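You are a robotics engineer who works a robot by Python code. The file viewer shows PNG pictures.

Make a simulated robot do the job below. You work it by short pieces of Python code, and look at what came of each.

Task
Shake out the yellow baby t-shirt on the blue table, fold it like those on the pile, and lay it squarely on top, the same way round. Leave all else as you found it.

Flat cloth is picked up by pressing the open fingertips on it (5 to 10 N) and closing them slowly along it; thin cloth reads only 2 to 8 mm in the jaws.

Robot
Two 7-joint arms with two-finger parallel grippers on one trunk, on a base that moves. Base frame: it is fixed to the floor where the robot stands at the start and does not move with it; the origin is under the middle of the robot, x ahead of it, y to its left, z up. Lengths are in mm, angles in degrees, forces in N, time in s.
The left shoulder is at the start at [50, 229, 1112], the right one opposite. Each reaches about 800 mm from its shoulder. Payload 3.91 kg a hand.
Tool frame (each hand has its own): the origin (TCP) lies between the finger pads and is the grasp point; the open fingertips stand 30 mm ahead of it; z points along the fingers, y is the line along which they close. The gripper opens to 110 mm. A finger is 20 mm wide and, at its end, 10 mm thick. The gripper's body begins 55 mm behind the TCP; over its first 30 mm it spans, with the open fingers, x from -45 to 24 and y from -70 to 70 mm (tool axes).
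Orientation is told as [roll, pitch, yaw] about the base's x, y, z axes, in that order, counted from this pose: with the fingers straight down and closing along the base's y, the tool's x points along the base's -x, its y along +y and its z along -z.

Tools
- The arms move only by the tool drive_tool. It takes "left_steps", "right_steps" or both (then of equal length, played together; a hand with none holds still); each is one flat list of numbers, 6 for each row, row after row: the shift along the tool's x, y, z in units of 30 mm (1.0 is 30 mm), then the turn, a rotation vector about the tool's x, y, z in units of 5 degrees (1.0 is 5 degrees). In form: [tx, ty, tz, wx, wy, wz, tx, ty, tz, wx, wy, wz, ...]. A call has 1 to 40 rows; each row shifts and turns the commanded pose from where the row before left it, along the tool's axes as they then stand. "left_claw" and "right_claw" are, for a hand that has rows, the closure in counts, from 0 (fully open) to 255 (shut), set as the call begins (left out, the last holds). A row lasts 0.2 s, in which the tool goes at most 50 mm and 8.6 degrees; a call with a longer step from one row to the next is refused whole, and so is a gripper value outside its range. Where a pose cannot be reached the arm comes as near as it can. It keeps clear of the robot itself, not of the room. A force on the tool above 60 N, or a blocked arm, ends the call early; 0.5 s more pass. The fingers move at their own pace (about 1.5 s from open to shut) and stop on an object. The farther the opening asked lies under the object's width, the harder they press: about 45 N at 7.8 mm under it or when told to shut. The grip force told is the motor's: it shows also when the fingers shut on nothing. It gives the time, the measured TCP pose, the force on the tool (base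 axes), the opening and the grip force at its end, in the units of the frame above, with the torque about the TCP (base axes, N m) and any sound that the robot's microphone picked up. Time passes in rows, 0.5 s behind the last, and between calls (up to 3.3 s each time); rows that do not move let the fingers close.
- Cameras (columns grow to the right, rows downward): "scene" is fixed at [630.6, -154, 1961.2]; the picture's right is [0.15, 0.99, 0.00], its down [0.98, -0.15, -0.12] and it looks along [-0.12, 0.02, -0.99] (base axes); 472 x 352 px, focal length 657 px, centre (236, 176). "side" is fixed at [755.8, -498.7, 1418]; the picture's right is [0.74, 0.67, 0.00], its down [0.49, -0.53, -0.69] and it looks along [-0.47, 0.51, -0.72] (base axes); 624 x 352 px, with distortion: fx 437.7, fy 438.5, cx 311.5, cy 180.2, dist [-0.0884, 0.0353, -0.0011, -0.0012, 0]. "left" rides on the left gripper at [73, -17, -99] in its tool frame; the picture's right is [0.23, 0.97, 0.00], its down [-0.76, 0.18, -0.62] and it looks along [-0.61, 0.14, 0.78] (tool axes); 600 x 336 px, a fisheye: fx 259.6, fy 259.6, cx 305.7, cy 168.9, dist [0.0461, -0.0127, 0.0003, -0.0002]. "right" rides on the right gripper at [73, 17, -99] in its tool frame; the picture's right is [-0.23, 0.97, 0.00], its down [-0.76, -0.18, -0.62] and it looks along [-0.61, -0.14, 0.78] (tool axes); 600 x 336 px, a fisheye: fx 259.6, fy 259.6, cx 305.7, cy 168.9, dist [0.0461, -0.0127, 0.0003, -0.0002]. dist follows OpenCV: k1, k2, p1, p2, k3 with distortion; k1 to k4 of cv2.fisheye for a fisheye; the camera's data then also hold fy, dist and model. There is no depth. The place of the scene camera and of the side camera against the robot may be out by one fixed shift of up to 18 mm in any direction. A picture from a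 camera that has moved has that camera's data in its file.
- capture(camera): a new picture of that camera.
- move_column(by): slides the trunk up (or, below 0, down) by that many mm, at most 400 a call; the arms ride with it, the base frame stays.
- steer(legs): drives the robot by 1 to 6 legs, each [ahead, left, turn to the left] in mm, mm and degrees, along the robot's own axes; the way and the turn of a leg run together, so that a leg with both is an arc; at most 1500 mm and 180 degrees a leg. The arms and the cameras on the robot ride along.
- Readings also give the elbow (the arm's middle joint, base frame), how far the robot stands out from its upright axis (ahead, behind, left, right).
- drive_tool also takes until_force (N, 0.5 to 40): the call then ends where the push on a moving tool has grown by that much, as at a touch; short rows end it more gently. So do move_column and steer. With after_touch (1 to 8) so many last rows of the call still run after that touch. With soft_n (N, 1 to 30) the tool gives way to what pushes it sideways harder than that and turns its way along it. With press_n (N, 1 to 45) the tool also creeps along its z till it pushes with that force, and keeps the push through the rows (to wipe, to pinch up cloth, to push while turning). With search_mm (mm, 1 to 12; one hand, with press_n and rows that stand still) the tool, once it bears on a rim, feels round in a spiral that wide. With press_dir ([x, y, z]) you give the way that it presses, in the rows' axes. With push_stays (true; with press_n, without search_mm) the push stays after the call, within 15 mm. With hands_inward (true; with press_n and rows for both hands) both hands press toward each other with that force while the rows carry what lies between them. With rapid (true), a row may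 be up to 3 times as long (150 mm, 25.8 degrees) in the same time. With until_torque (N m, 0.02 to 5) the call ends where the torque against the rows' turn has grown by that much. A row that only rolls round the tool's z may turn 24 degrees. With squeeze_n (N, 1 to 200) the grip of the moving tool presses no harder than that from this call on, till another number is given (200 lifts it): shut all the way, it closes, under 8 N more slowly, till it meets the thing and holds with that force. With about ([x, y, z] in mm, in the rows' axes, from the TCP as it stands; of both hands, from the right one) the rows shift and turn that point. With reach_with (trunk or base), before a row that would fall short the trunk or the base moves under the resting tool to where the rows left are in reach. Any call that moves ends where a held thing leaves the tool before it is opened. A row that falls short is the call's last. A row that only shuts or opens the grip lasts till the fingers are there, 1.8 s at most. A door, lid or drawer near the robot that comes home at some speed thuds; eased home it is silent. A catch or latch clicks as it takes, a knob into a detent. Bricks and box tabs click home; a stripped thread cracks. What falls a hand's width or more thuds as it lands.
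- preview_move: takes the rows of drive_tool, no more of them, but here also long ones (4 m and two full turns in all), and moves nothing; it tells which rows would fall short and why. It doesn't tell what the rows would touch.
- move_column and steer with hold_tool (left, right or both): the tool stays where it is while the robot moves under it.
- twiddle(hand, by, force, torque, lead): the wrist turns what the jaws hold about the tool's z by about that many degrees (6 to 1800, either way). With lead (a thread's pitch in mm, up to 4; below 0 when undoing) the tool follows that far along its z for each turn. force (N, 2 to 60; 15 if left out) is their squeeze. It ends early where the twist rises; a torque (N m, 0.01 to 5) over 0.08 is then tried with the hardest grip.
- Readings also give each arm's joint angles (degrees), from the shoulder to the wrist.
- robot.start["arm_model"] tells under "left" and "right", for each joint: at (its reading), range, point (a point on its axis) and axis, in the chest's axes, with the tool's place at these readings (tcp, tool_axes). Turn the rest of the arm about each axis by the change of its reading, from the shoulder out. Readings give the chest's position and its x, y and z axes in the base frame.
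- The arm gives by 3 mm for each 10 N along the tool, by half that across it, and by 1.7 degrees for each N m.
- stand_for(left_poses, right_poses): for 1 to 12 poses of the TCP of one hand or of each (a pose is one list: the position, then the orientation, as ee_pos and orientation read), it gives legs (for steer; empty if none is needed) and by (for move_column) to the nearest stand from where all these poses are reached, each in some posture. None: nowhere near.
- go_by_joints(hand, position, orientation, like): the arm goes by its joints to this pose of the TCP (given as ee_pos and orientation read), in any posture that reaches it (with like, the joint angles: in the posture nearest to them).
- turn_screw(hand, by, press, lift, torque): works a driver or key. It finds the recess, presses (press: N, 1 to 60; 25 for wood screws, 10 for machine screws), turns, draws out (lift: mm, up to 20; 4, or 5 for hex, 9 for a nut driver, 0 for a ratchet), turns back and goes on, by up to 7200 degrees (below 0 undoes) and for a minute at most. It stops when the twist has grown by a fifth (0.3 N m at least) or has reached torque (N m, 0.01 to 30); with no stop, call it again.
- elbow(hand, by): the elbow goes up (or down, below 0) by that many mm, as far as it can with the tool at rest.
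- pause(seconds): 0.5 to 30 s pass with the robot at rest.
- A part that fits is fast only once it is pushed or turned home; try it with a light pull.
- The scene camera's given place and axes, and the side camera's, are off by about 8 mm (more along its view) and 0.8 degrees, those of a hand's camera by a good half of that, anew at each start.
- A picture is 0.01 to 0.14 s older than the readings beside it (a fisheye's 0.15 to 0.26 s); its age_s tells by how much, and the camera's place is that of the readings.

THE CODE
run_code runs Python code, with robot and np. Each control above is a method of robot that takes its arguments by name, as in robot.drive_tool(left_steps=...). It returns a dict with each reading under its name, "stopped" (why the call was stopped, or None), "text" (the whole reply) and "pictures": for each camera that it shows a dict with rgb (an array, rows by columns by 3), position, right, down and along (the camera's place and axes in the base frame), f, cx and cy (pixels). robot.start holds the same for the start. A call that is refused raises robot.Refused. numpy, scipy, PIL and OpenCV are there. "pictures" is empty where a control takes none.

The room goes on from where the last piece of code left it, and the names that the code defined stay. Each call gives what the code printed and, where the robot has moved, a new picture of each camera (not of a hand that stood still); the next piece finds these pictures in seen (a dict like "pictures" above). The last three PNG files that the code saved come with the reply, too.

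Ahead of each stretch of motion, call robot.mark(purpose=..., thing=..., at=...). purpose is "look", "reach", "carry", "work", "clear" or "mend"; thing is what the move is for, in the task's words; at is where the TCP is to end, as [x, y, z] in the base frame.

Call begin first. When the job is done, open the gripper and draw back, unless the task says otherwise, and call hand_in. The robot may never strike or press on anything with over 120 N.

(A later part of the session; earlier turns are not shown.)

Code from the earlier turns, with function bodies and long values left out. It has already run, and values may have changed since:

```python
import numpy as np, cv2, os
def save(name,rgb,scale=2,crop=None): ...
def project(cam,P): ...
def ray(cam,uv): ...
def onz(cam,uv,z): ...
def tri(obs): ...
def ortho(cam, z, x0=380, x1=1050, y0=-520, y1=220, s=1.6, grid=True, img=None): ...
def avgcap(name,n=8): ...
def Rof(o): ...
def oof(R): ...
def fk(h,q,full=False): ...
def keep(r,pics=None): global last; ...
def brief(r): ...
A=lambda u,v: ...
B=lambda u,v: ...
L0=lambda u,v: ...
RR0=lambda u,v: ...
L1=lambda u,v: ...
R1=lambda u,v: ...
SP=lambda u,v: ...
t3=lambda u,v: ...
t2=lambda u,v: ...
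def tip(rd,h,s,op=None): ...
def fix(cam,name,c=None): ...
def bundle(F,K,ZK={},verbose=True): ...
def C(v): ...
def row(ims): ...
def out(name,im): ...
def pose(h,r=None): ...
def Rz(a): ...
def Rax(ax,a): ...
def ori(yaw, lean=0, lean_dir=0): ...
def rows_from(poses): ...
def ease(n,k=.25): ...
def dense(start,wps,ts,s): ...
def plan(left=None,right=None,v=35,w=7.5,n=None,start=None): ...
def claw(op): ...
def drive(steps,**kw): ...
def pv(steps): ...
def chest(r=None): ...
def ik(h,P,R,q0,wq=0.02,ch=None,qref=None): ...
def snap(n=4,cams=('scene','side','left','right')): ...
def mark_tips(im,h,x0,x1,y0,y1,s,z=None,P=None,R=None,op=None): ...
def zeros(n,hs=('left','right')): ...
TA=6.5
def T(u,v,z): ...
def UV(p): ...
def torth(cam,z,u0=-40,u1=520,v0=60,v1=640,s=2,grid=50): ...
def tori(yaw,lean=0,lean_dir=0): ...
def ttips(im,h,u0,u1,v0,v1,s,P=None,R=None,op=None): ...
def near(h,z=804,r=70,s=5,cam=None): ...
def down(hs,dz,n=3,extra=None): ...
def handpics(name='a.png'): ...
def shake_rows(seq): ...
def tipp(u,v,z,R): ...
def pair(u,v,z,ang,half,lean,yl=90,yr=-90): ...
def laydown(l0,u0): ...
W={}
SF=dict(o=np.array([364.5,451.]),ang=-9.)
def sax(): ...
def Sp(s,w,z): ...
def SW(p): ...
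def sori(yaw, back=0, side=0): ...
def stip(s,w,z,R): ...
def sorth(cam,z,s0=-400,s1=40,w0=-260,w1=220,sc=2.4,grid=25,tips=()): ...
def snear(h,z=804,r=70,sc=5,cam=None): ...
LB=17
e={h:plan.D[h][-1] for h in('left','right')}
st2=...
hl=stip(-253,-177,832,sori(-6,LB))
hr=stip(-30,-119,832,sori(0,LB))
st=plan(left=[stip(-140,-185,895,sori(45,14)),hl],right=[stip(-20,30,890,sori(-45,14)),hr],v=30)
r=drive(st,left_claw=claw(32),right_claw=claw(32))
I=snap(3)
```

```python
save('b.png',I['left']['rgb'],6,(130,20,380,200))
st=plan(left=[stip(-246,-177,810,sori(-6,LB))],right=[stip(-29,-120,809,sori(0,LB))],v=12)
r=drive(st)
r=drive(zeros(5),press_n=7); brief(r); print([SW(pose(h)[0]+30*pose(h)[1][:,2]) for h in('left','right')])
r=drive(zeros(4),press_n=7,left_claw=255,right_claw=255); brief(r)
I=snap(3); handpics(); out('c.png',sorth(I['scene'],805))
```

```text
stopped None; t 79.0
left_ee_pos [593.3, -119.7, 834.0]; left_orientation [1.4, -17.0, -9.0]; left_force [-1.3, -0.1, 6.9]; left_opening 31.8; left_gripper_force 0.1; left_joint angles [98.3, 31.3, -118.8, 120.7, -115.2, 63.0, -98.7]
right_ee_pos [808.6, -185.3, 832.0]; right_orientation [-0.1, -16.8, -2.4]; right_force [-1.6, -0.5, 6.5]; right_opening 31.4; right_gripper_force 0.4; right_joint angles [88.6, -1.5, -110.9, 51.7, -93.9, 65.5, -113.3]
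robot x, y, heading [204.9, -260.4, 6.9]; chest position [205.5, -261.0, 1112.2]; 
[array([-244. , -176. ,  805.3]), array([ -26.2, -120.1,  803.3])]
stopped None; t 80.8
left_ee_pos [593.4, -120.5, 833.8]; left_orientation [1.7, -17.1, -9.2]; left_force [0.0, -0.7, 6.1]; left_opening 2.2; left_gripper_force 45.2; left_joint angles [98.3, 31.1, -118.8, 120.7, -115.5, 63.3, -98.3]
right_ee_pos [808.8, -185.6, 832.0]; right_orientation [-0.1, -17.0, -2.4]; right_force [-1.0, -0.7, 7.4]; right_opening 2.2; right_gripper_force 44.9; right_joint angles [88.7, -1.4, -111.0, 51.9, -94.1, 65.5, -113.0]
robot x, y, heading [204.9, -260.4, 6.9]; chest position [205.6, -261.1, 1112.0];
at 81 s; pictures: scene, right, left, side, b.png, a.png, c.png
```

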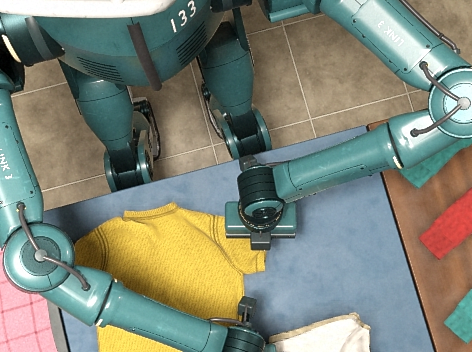

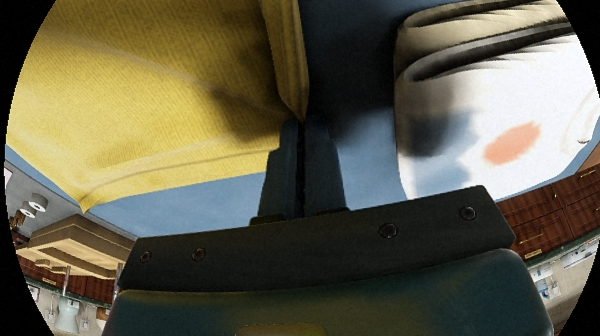

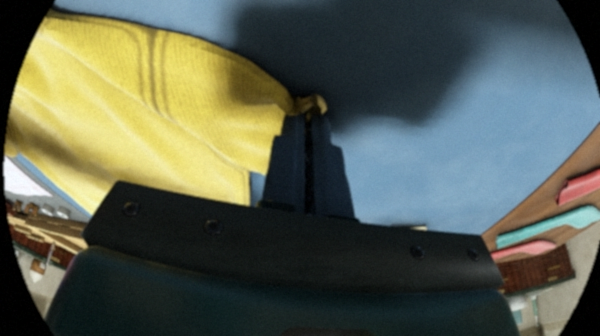

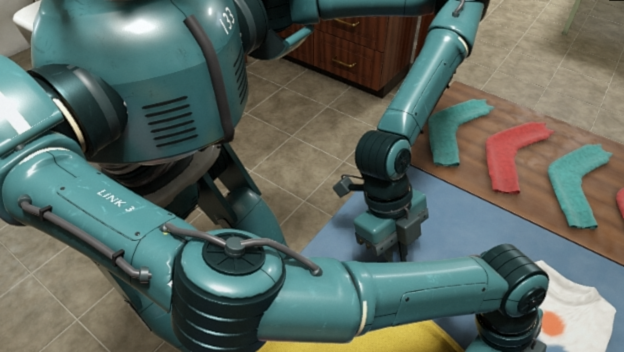

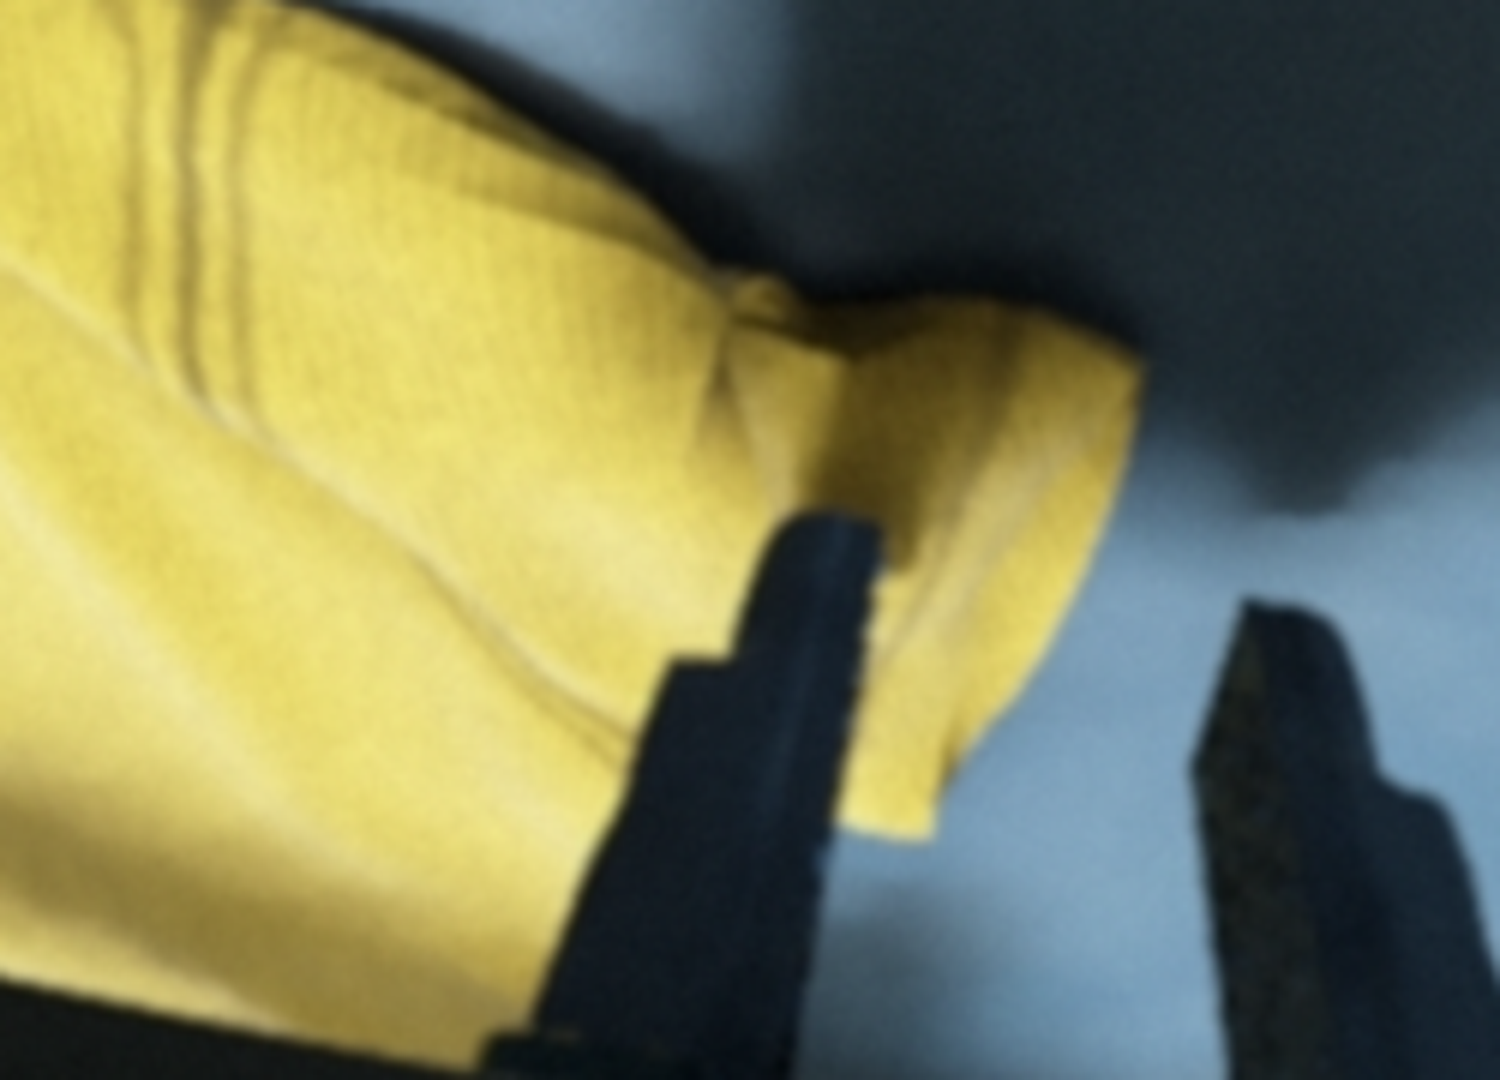

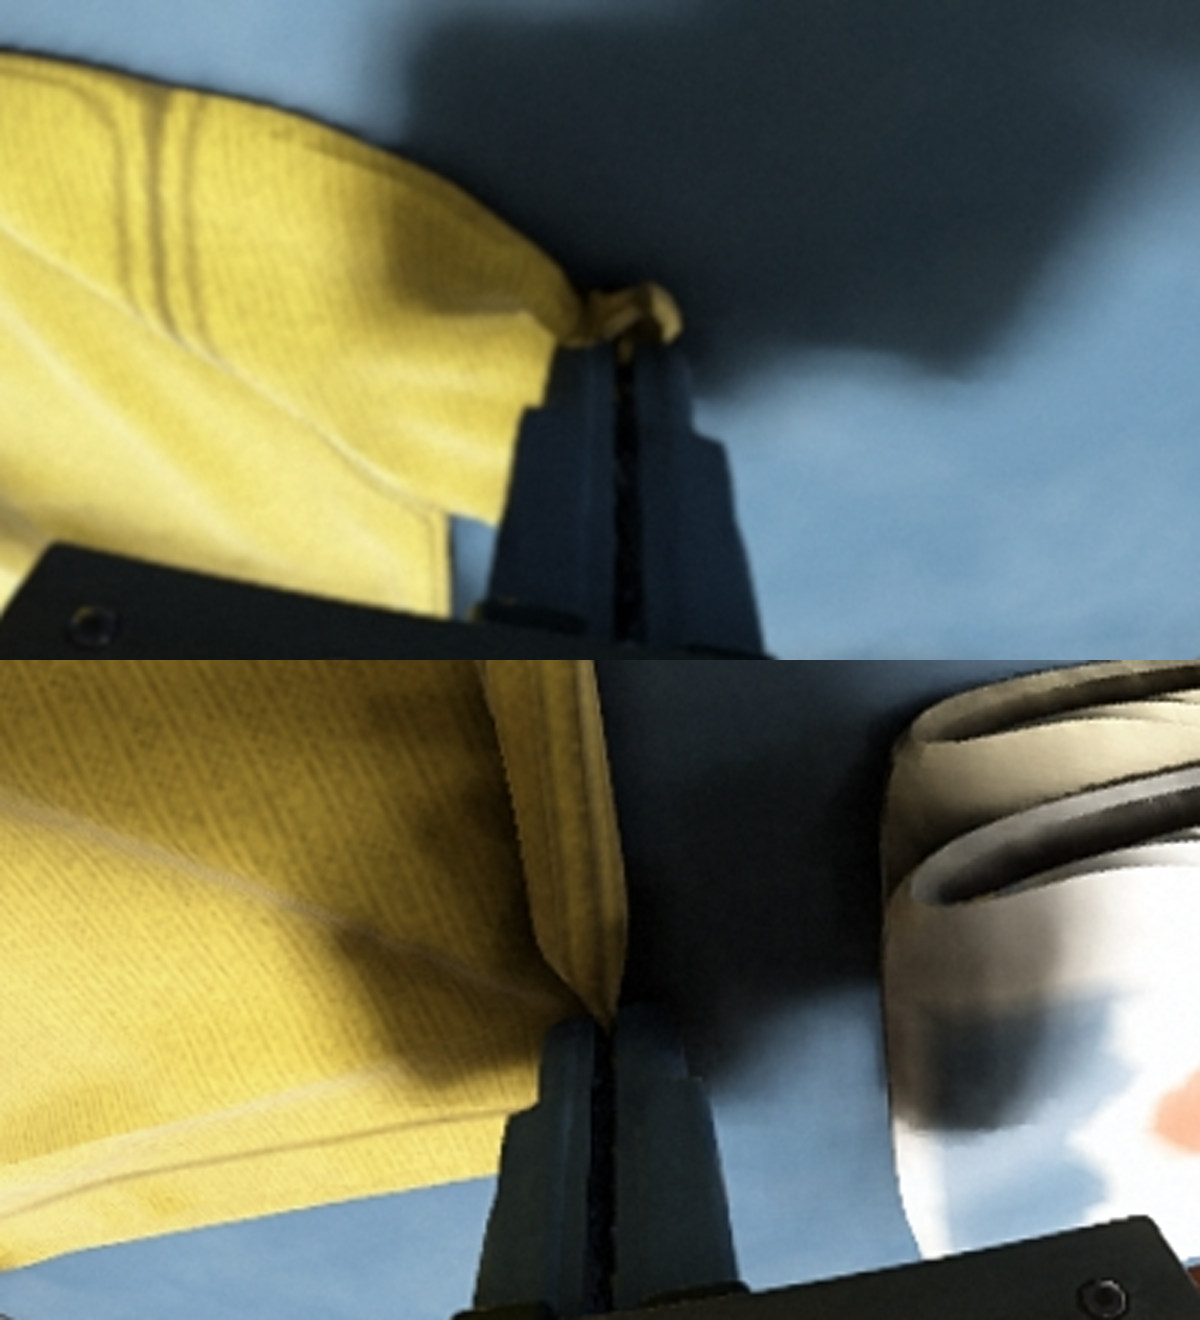

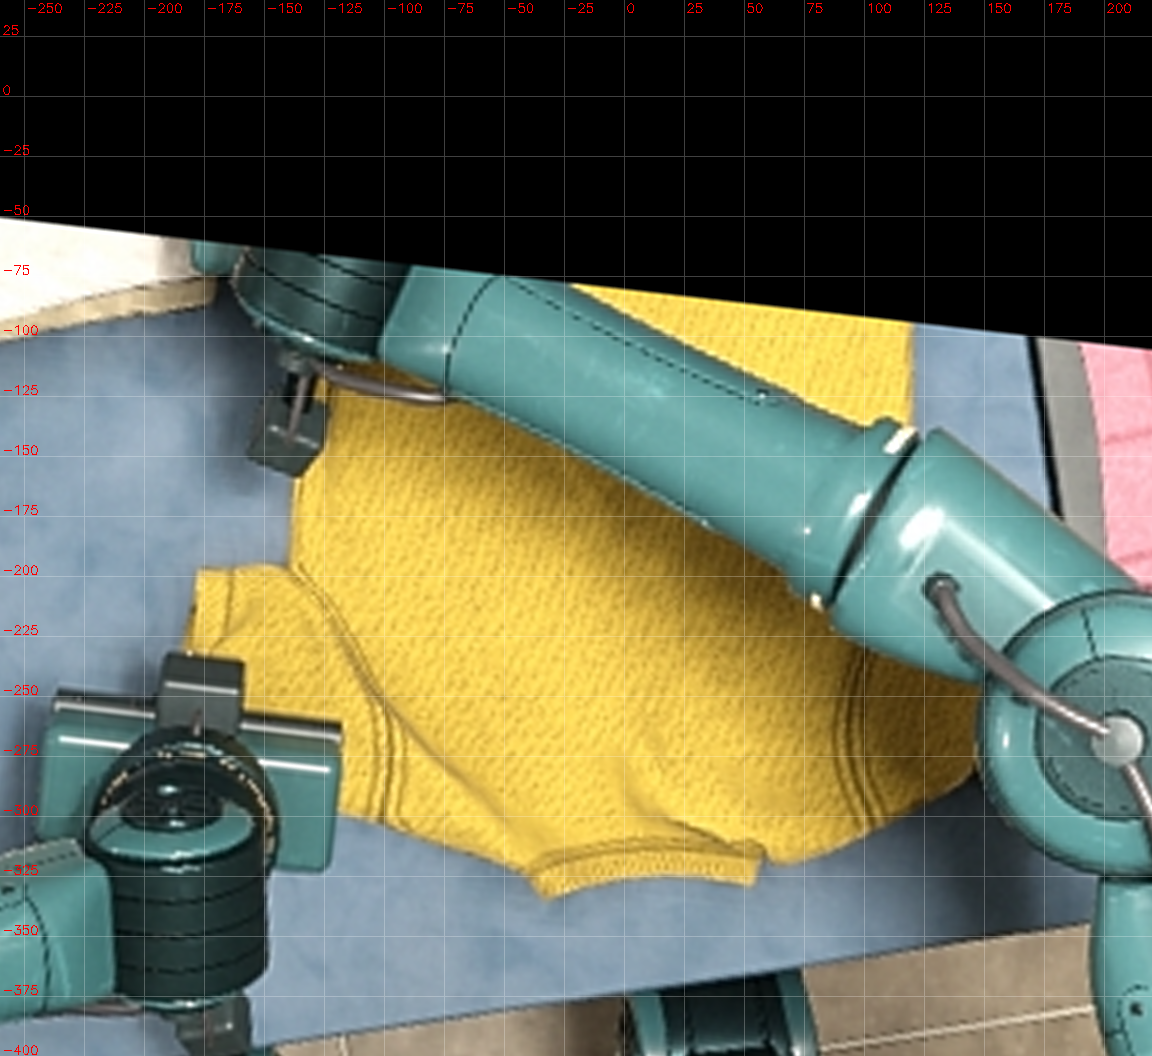

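```python
def tipSW(h): p,R=pose(h); return SW(p+30*R[:,2])
robot.mark(purpose='work',thing='yellow baby t-shirt: fold its left side in',at=stip(-250,20,815,sori(0,LB))[0].round().tolist())
st=plan(left=[stip(-247,-183,815,sori(-6,LB)),stip(-254,-202,817,sori(-4,LB))],right=[stip(-26,-120,808,sori(0,LB)),stip(-25,-119,810,sori(0,LB))],v=8)
r=drive(st); brief(r)
I=snap(3); handpics(); out('c.png',sorth(I['scene'],805))
```

```text
stopped None; t 82.2
left_ee_pos [585.3, -92.7, 842.3]; left_orientation [1.0, -16.8, -6.4]; left_force [0.4, -0.5, 0.1]; left_opening 2.2; left_gripper_force 45.1; left_joint angles [100.0, 37.2, -119.4, 124.3, -115.1, 63.4, -98.9]
right_ee_pos [809.3, -186.4, 834.5]; right_orientation [-0.1, -16.8, -2.4]; right_force [-0.7, 0.1, 0.0]; right_opening 2.2; right_gripper_force 44.7; right_joint angles [89.0, -1.1, -110.8, 52.3, -93.9, 65.8, -113.1]
robot x, y, heading [204.9, -260.4, 6.9]; chest position [206.6, -260.7, 1112.0];
at 82 s; pictures: scene, left, side, a.png, c.png
```

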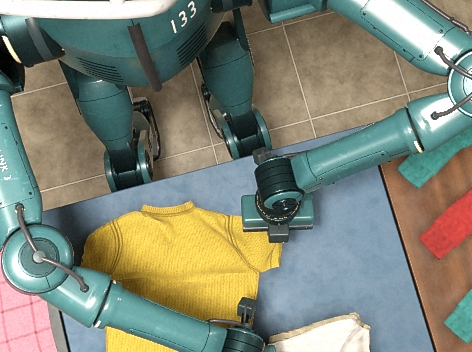

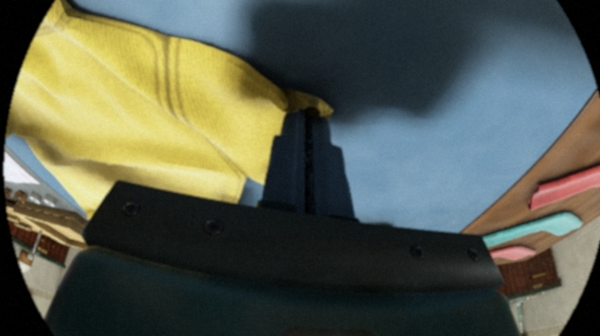

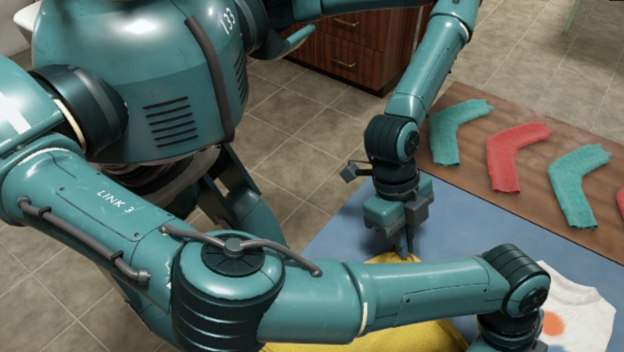

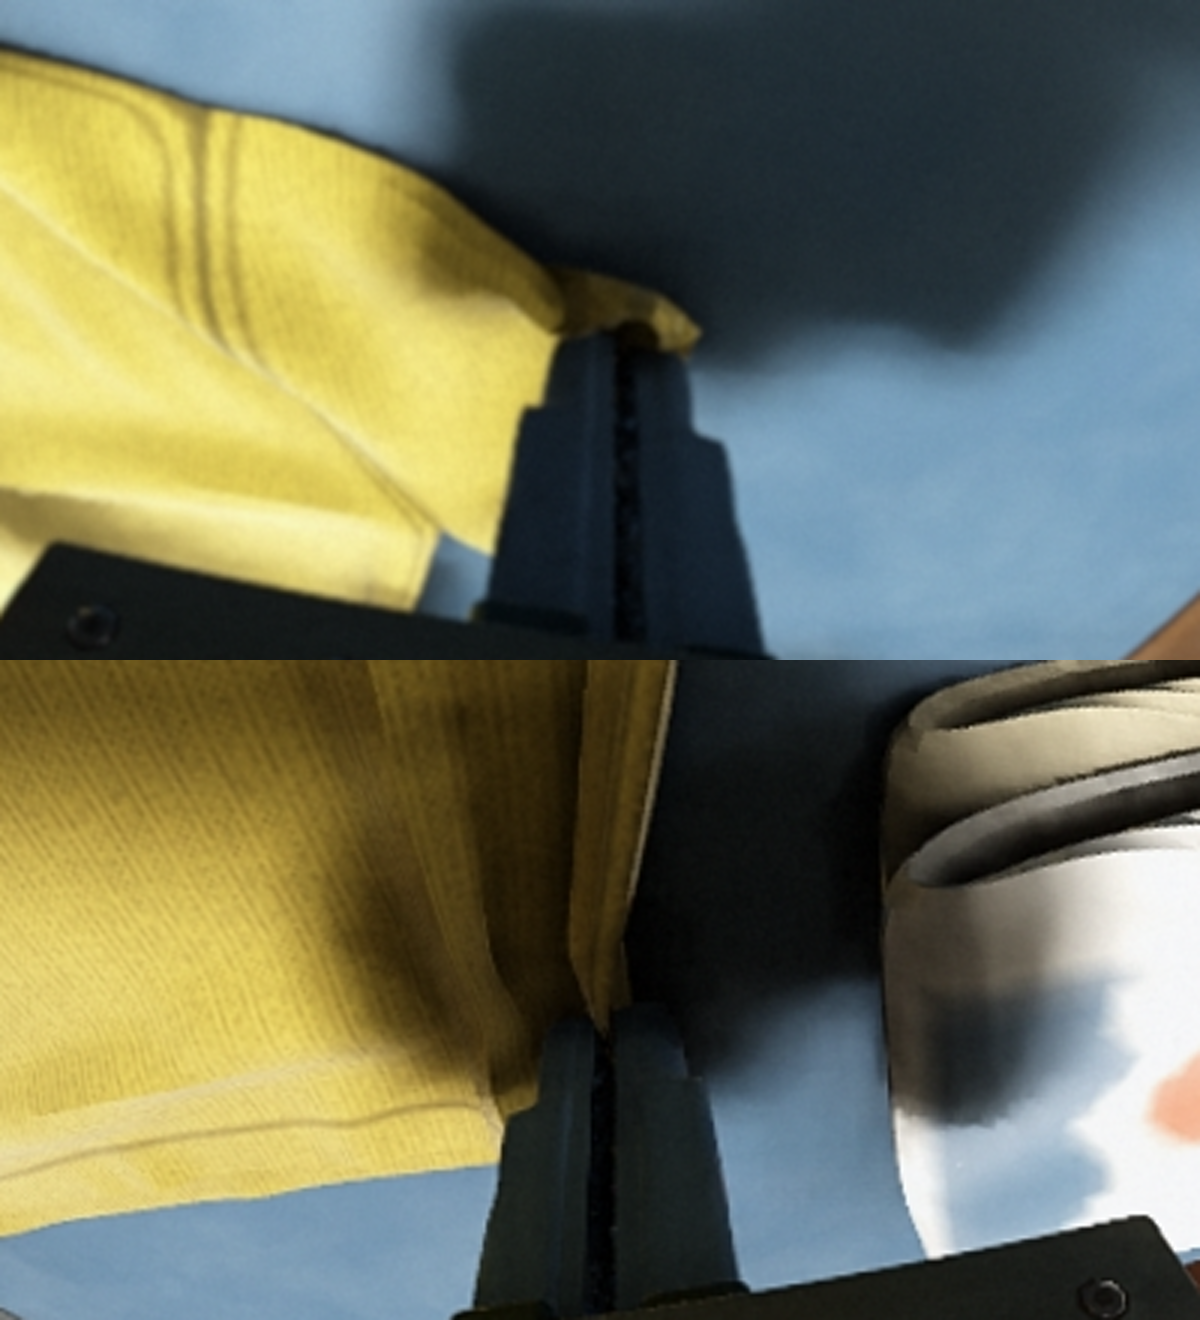

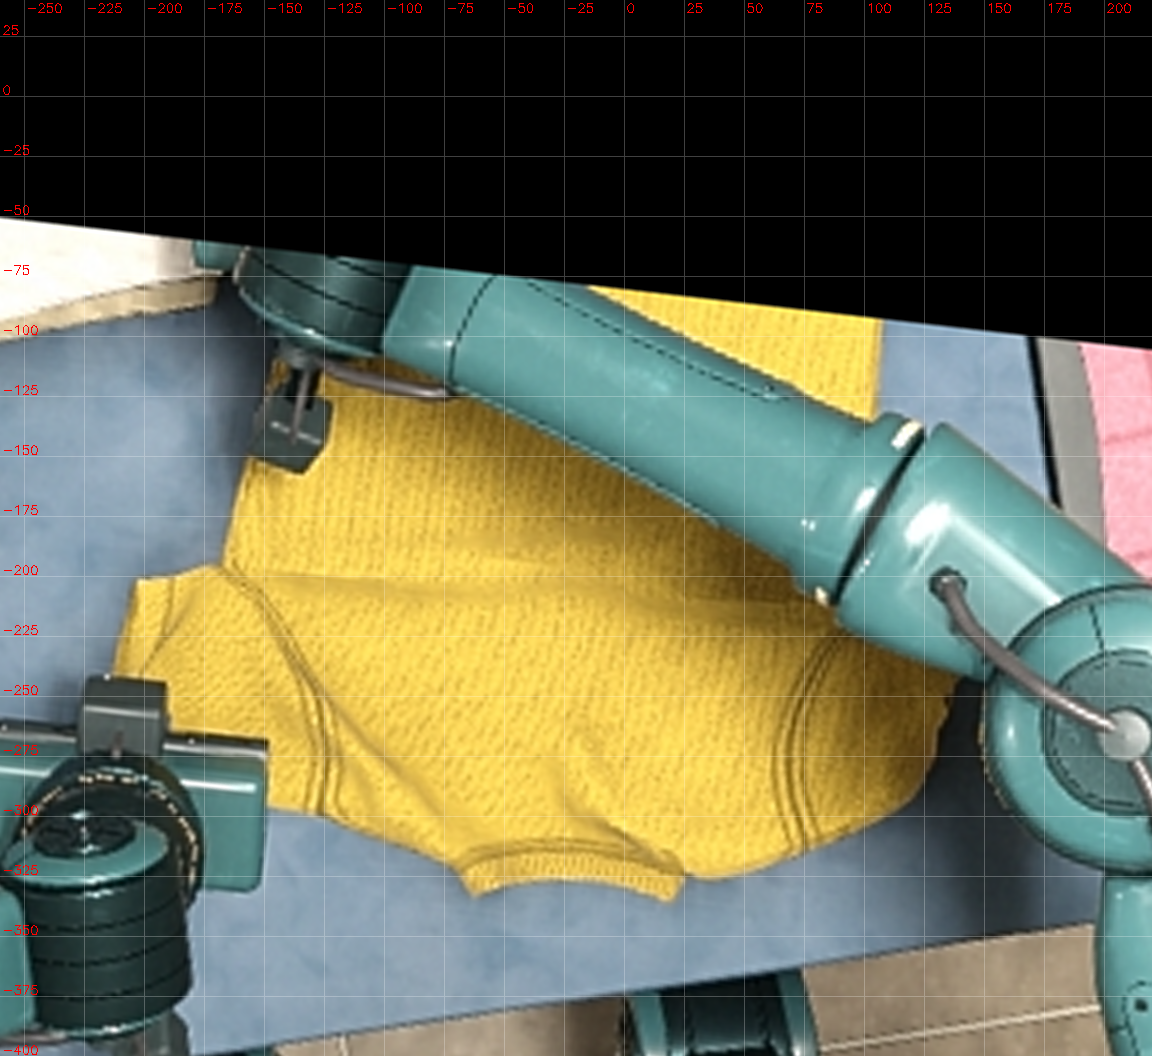

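```python
st=plan(left=[stip(-255,-165,895,sori(-4,LB)),stip(-256,-68,972,sori(-4,LB))],right=[stip(-27,-100,855,sori(-2,LB)),stip(-28,-42,900,sori(-4,LB))],v=22); pv(st)
r=drive(st); brief(r)
I=snap(2); handpics(); out('c.png',sorth(I['scene'],805)); save('b.png',I['side']['rgb'],4,(200,130,520,352))
```

```text
12 rows: every row is in reach
stopped None; t 85.2
left_ee_pos [576.9, -227.6, 1000.2]; left_orientation [1.6, -16.9, -6.7]; left_force [0.3, -0.1, 0.4]; left_opening 2.2; left_gripper_force 45.3; left_joint angles [115.3, 15.1, -99.8, 115.1, -86.0, 77.3, -94.1]
right_ee_pos [803.7, -263.2, 928.6]; right_orientation [1.0, -16.8, -6.4]; right_force [-0.7, 0.0, -0.2]; right_opening 2.2; right_gripper_force 45.1; right_joint angles [100.7, 15.6, -107.9, 72.8, -91.4, 72.1, -108.6]
robot x, y, heading [204.9, -260.4, 6.9]; chest position [206.6, -260.8, 1112.5];
at 85 s; pictures: scene, right, left, side, a.png, c.png, b.png
```

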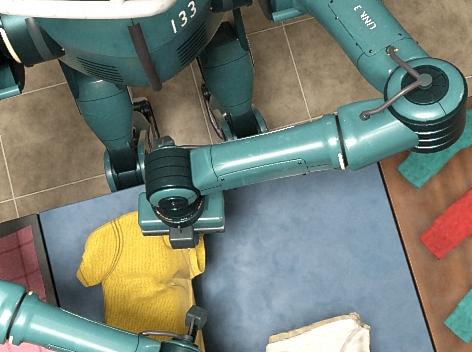

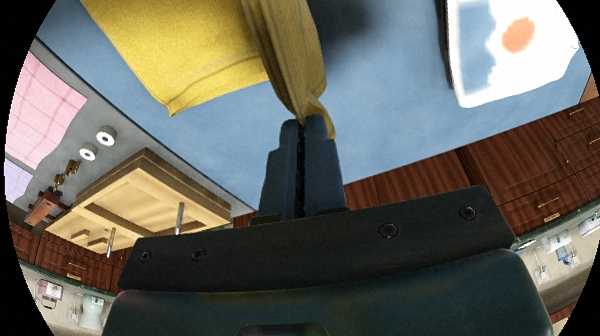

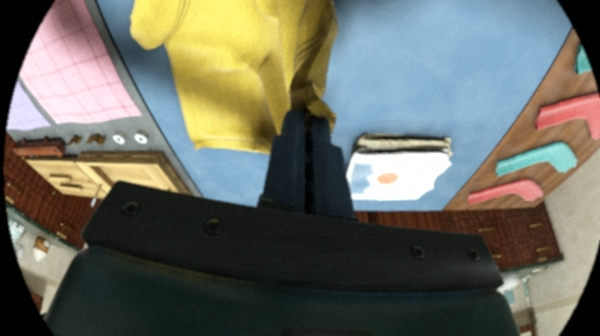

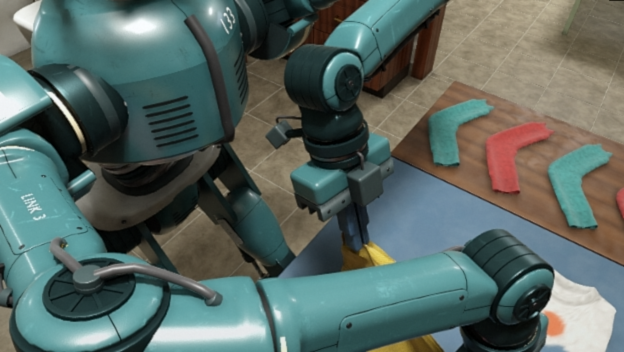

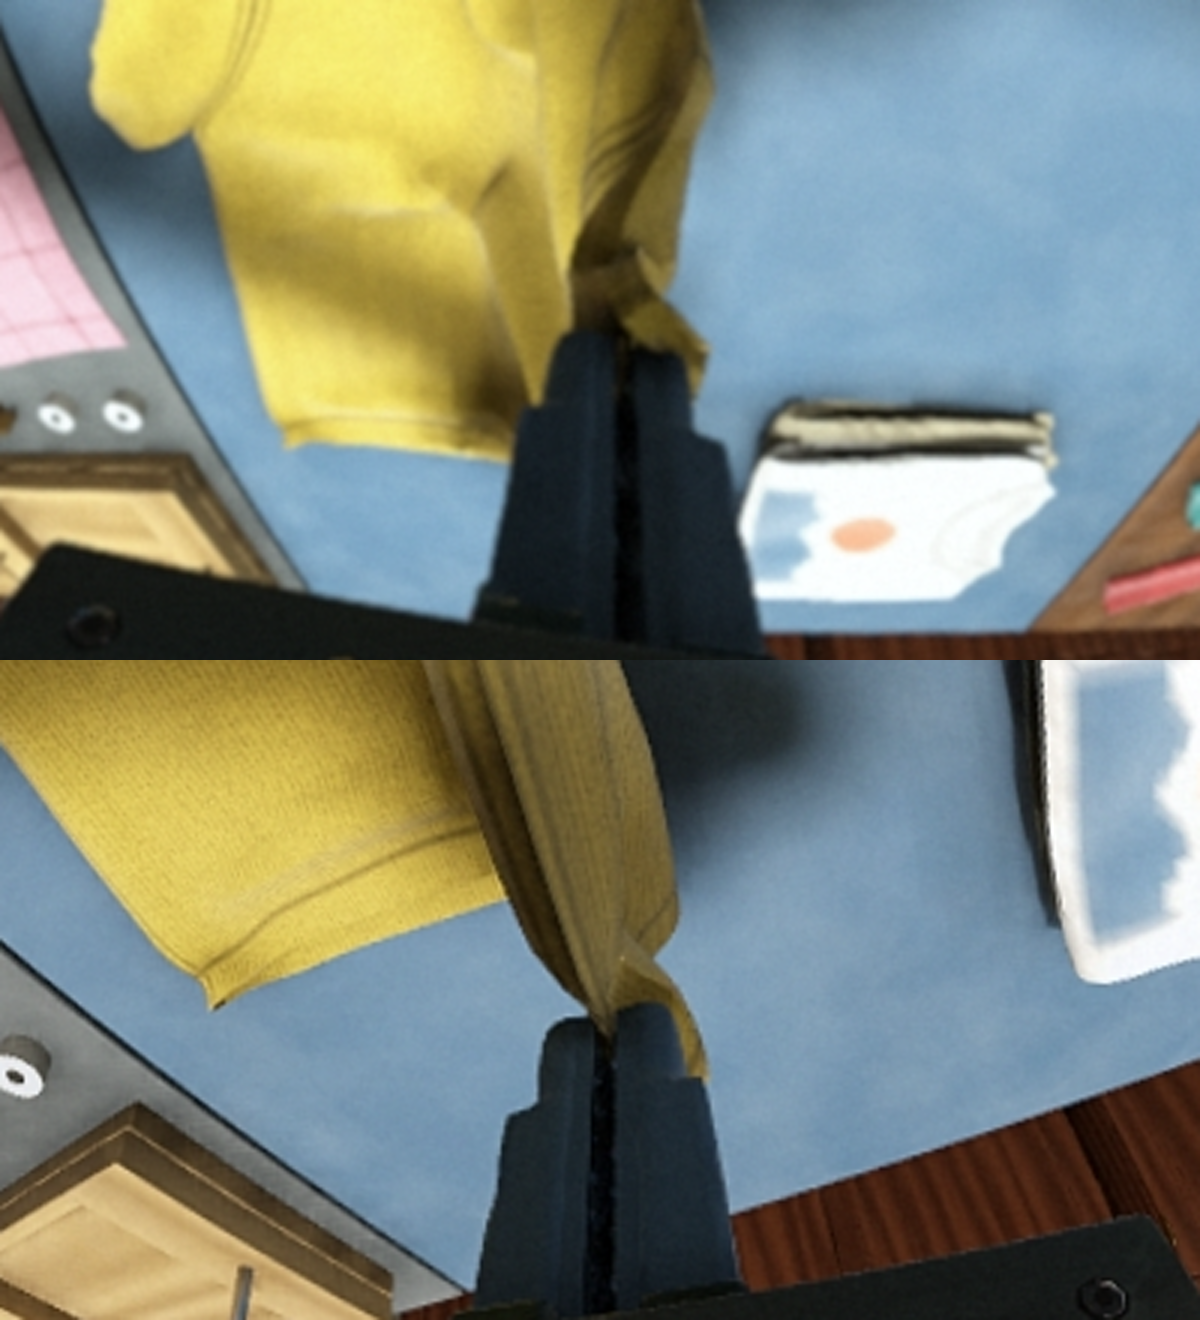

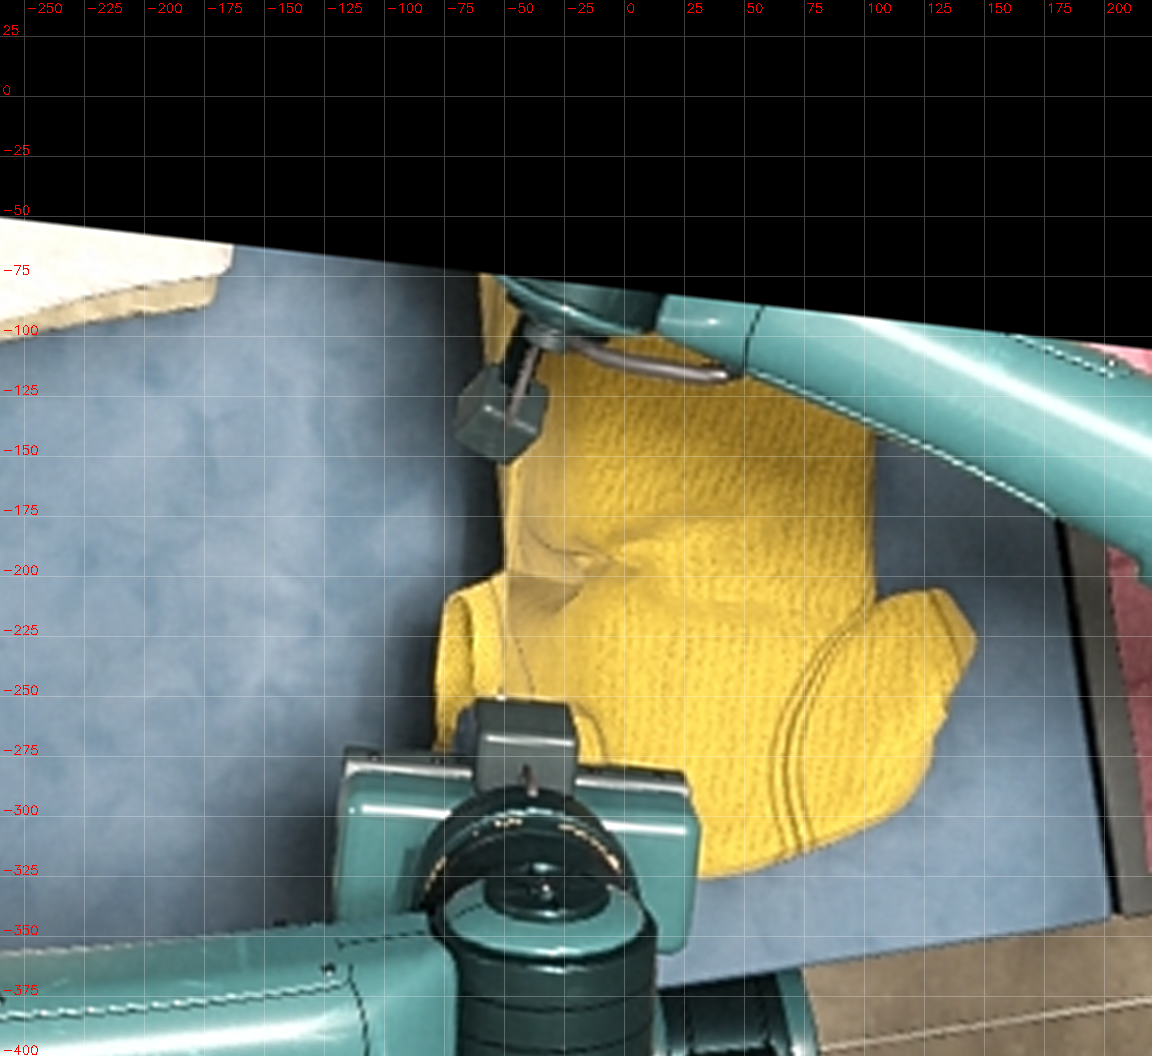

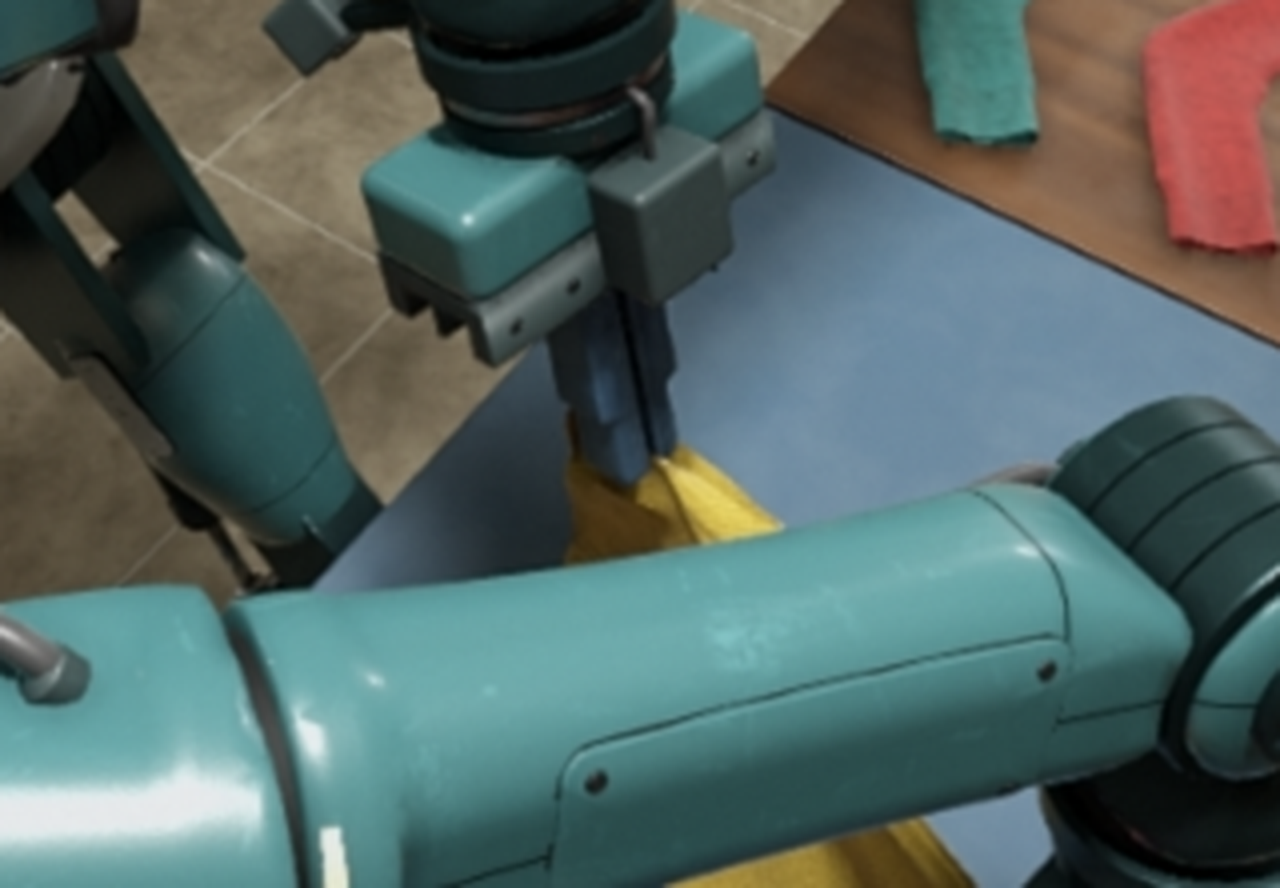

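```python
out('a.png',row([sorth(I[c],804,-340,40,-120,170,2.6) for c in('left','right')]))
```

```text
at 85 s; pictures: a.png
```

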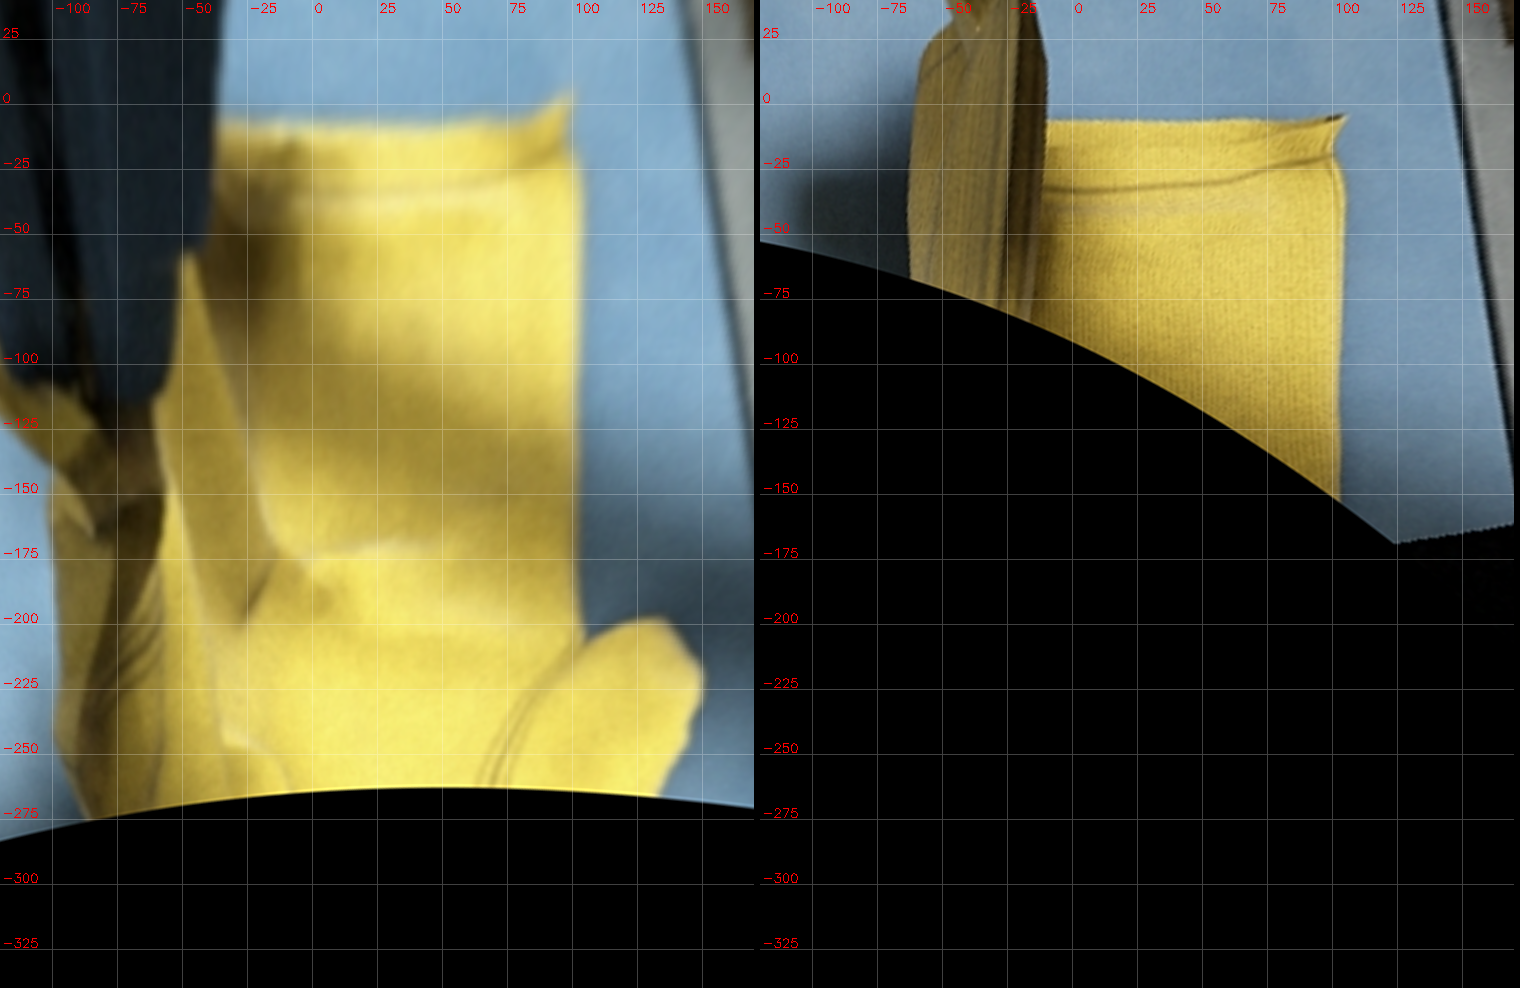

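```python
Rl=sori(0,LB)
st=plan(left=[stip(-254,-100,942,sori(-3,LB)),stip(-253,-108,903,Rl),stip(-252,-55,886,Rl),stip(-252,-14,848,Rl),stip(-252,1,818,Rl)],
        right=[stip(-28,-82,865,sori(-3,LB)),stip(-28,-104,829,Rl),stip(-28,-90,828,Rl),stip(-28,-78,821,Rl),stip(-28,-72,815,Rl)],v=18); pv(st)
r=drive(st); brief(r)
I=snap(2); handpics(); out('c.png',row([sorth(I[c],806,-360,40,-150,170,2.2) for c in('scene','right')])); save('b.png',I['side']['rgb'],4,(200,130,520,352))
```

```text
17 rows: every row is in reach
stopped None; t 89.1
left_ee_pos [577.1, -297.1, 846.4]; left_orientation [0.0, -17.2, -2.4]; left_force [0.5, 0.1, 0.7]; left_opening 2.2; left_gripper_force 44.6; left_joint angles [98.0, -2.0, -112.2, 104.5, -105.9, 69.0, -77.9]
right_ee_pos [805.0, -233.7, 843.2]; right_orientation [0.2, -17.4, -2.7]; right_force [-0.7, 0.1, -0.3]; right_opening 2.2; right_gripper_force 44.7; right_joint angles [91.8, 8.9, -111.1, 65.5, -96.6, 65.0, -109.4]
robot x, y, heading [204.9, -260.4, 6.9]; chest position [206.6, -260.9, 1112.0];
at 89 s; pictures: scene, right, left, side, a.png, c.png, b.png
```

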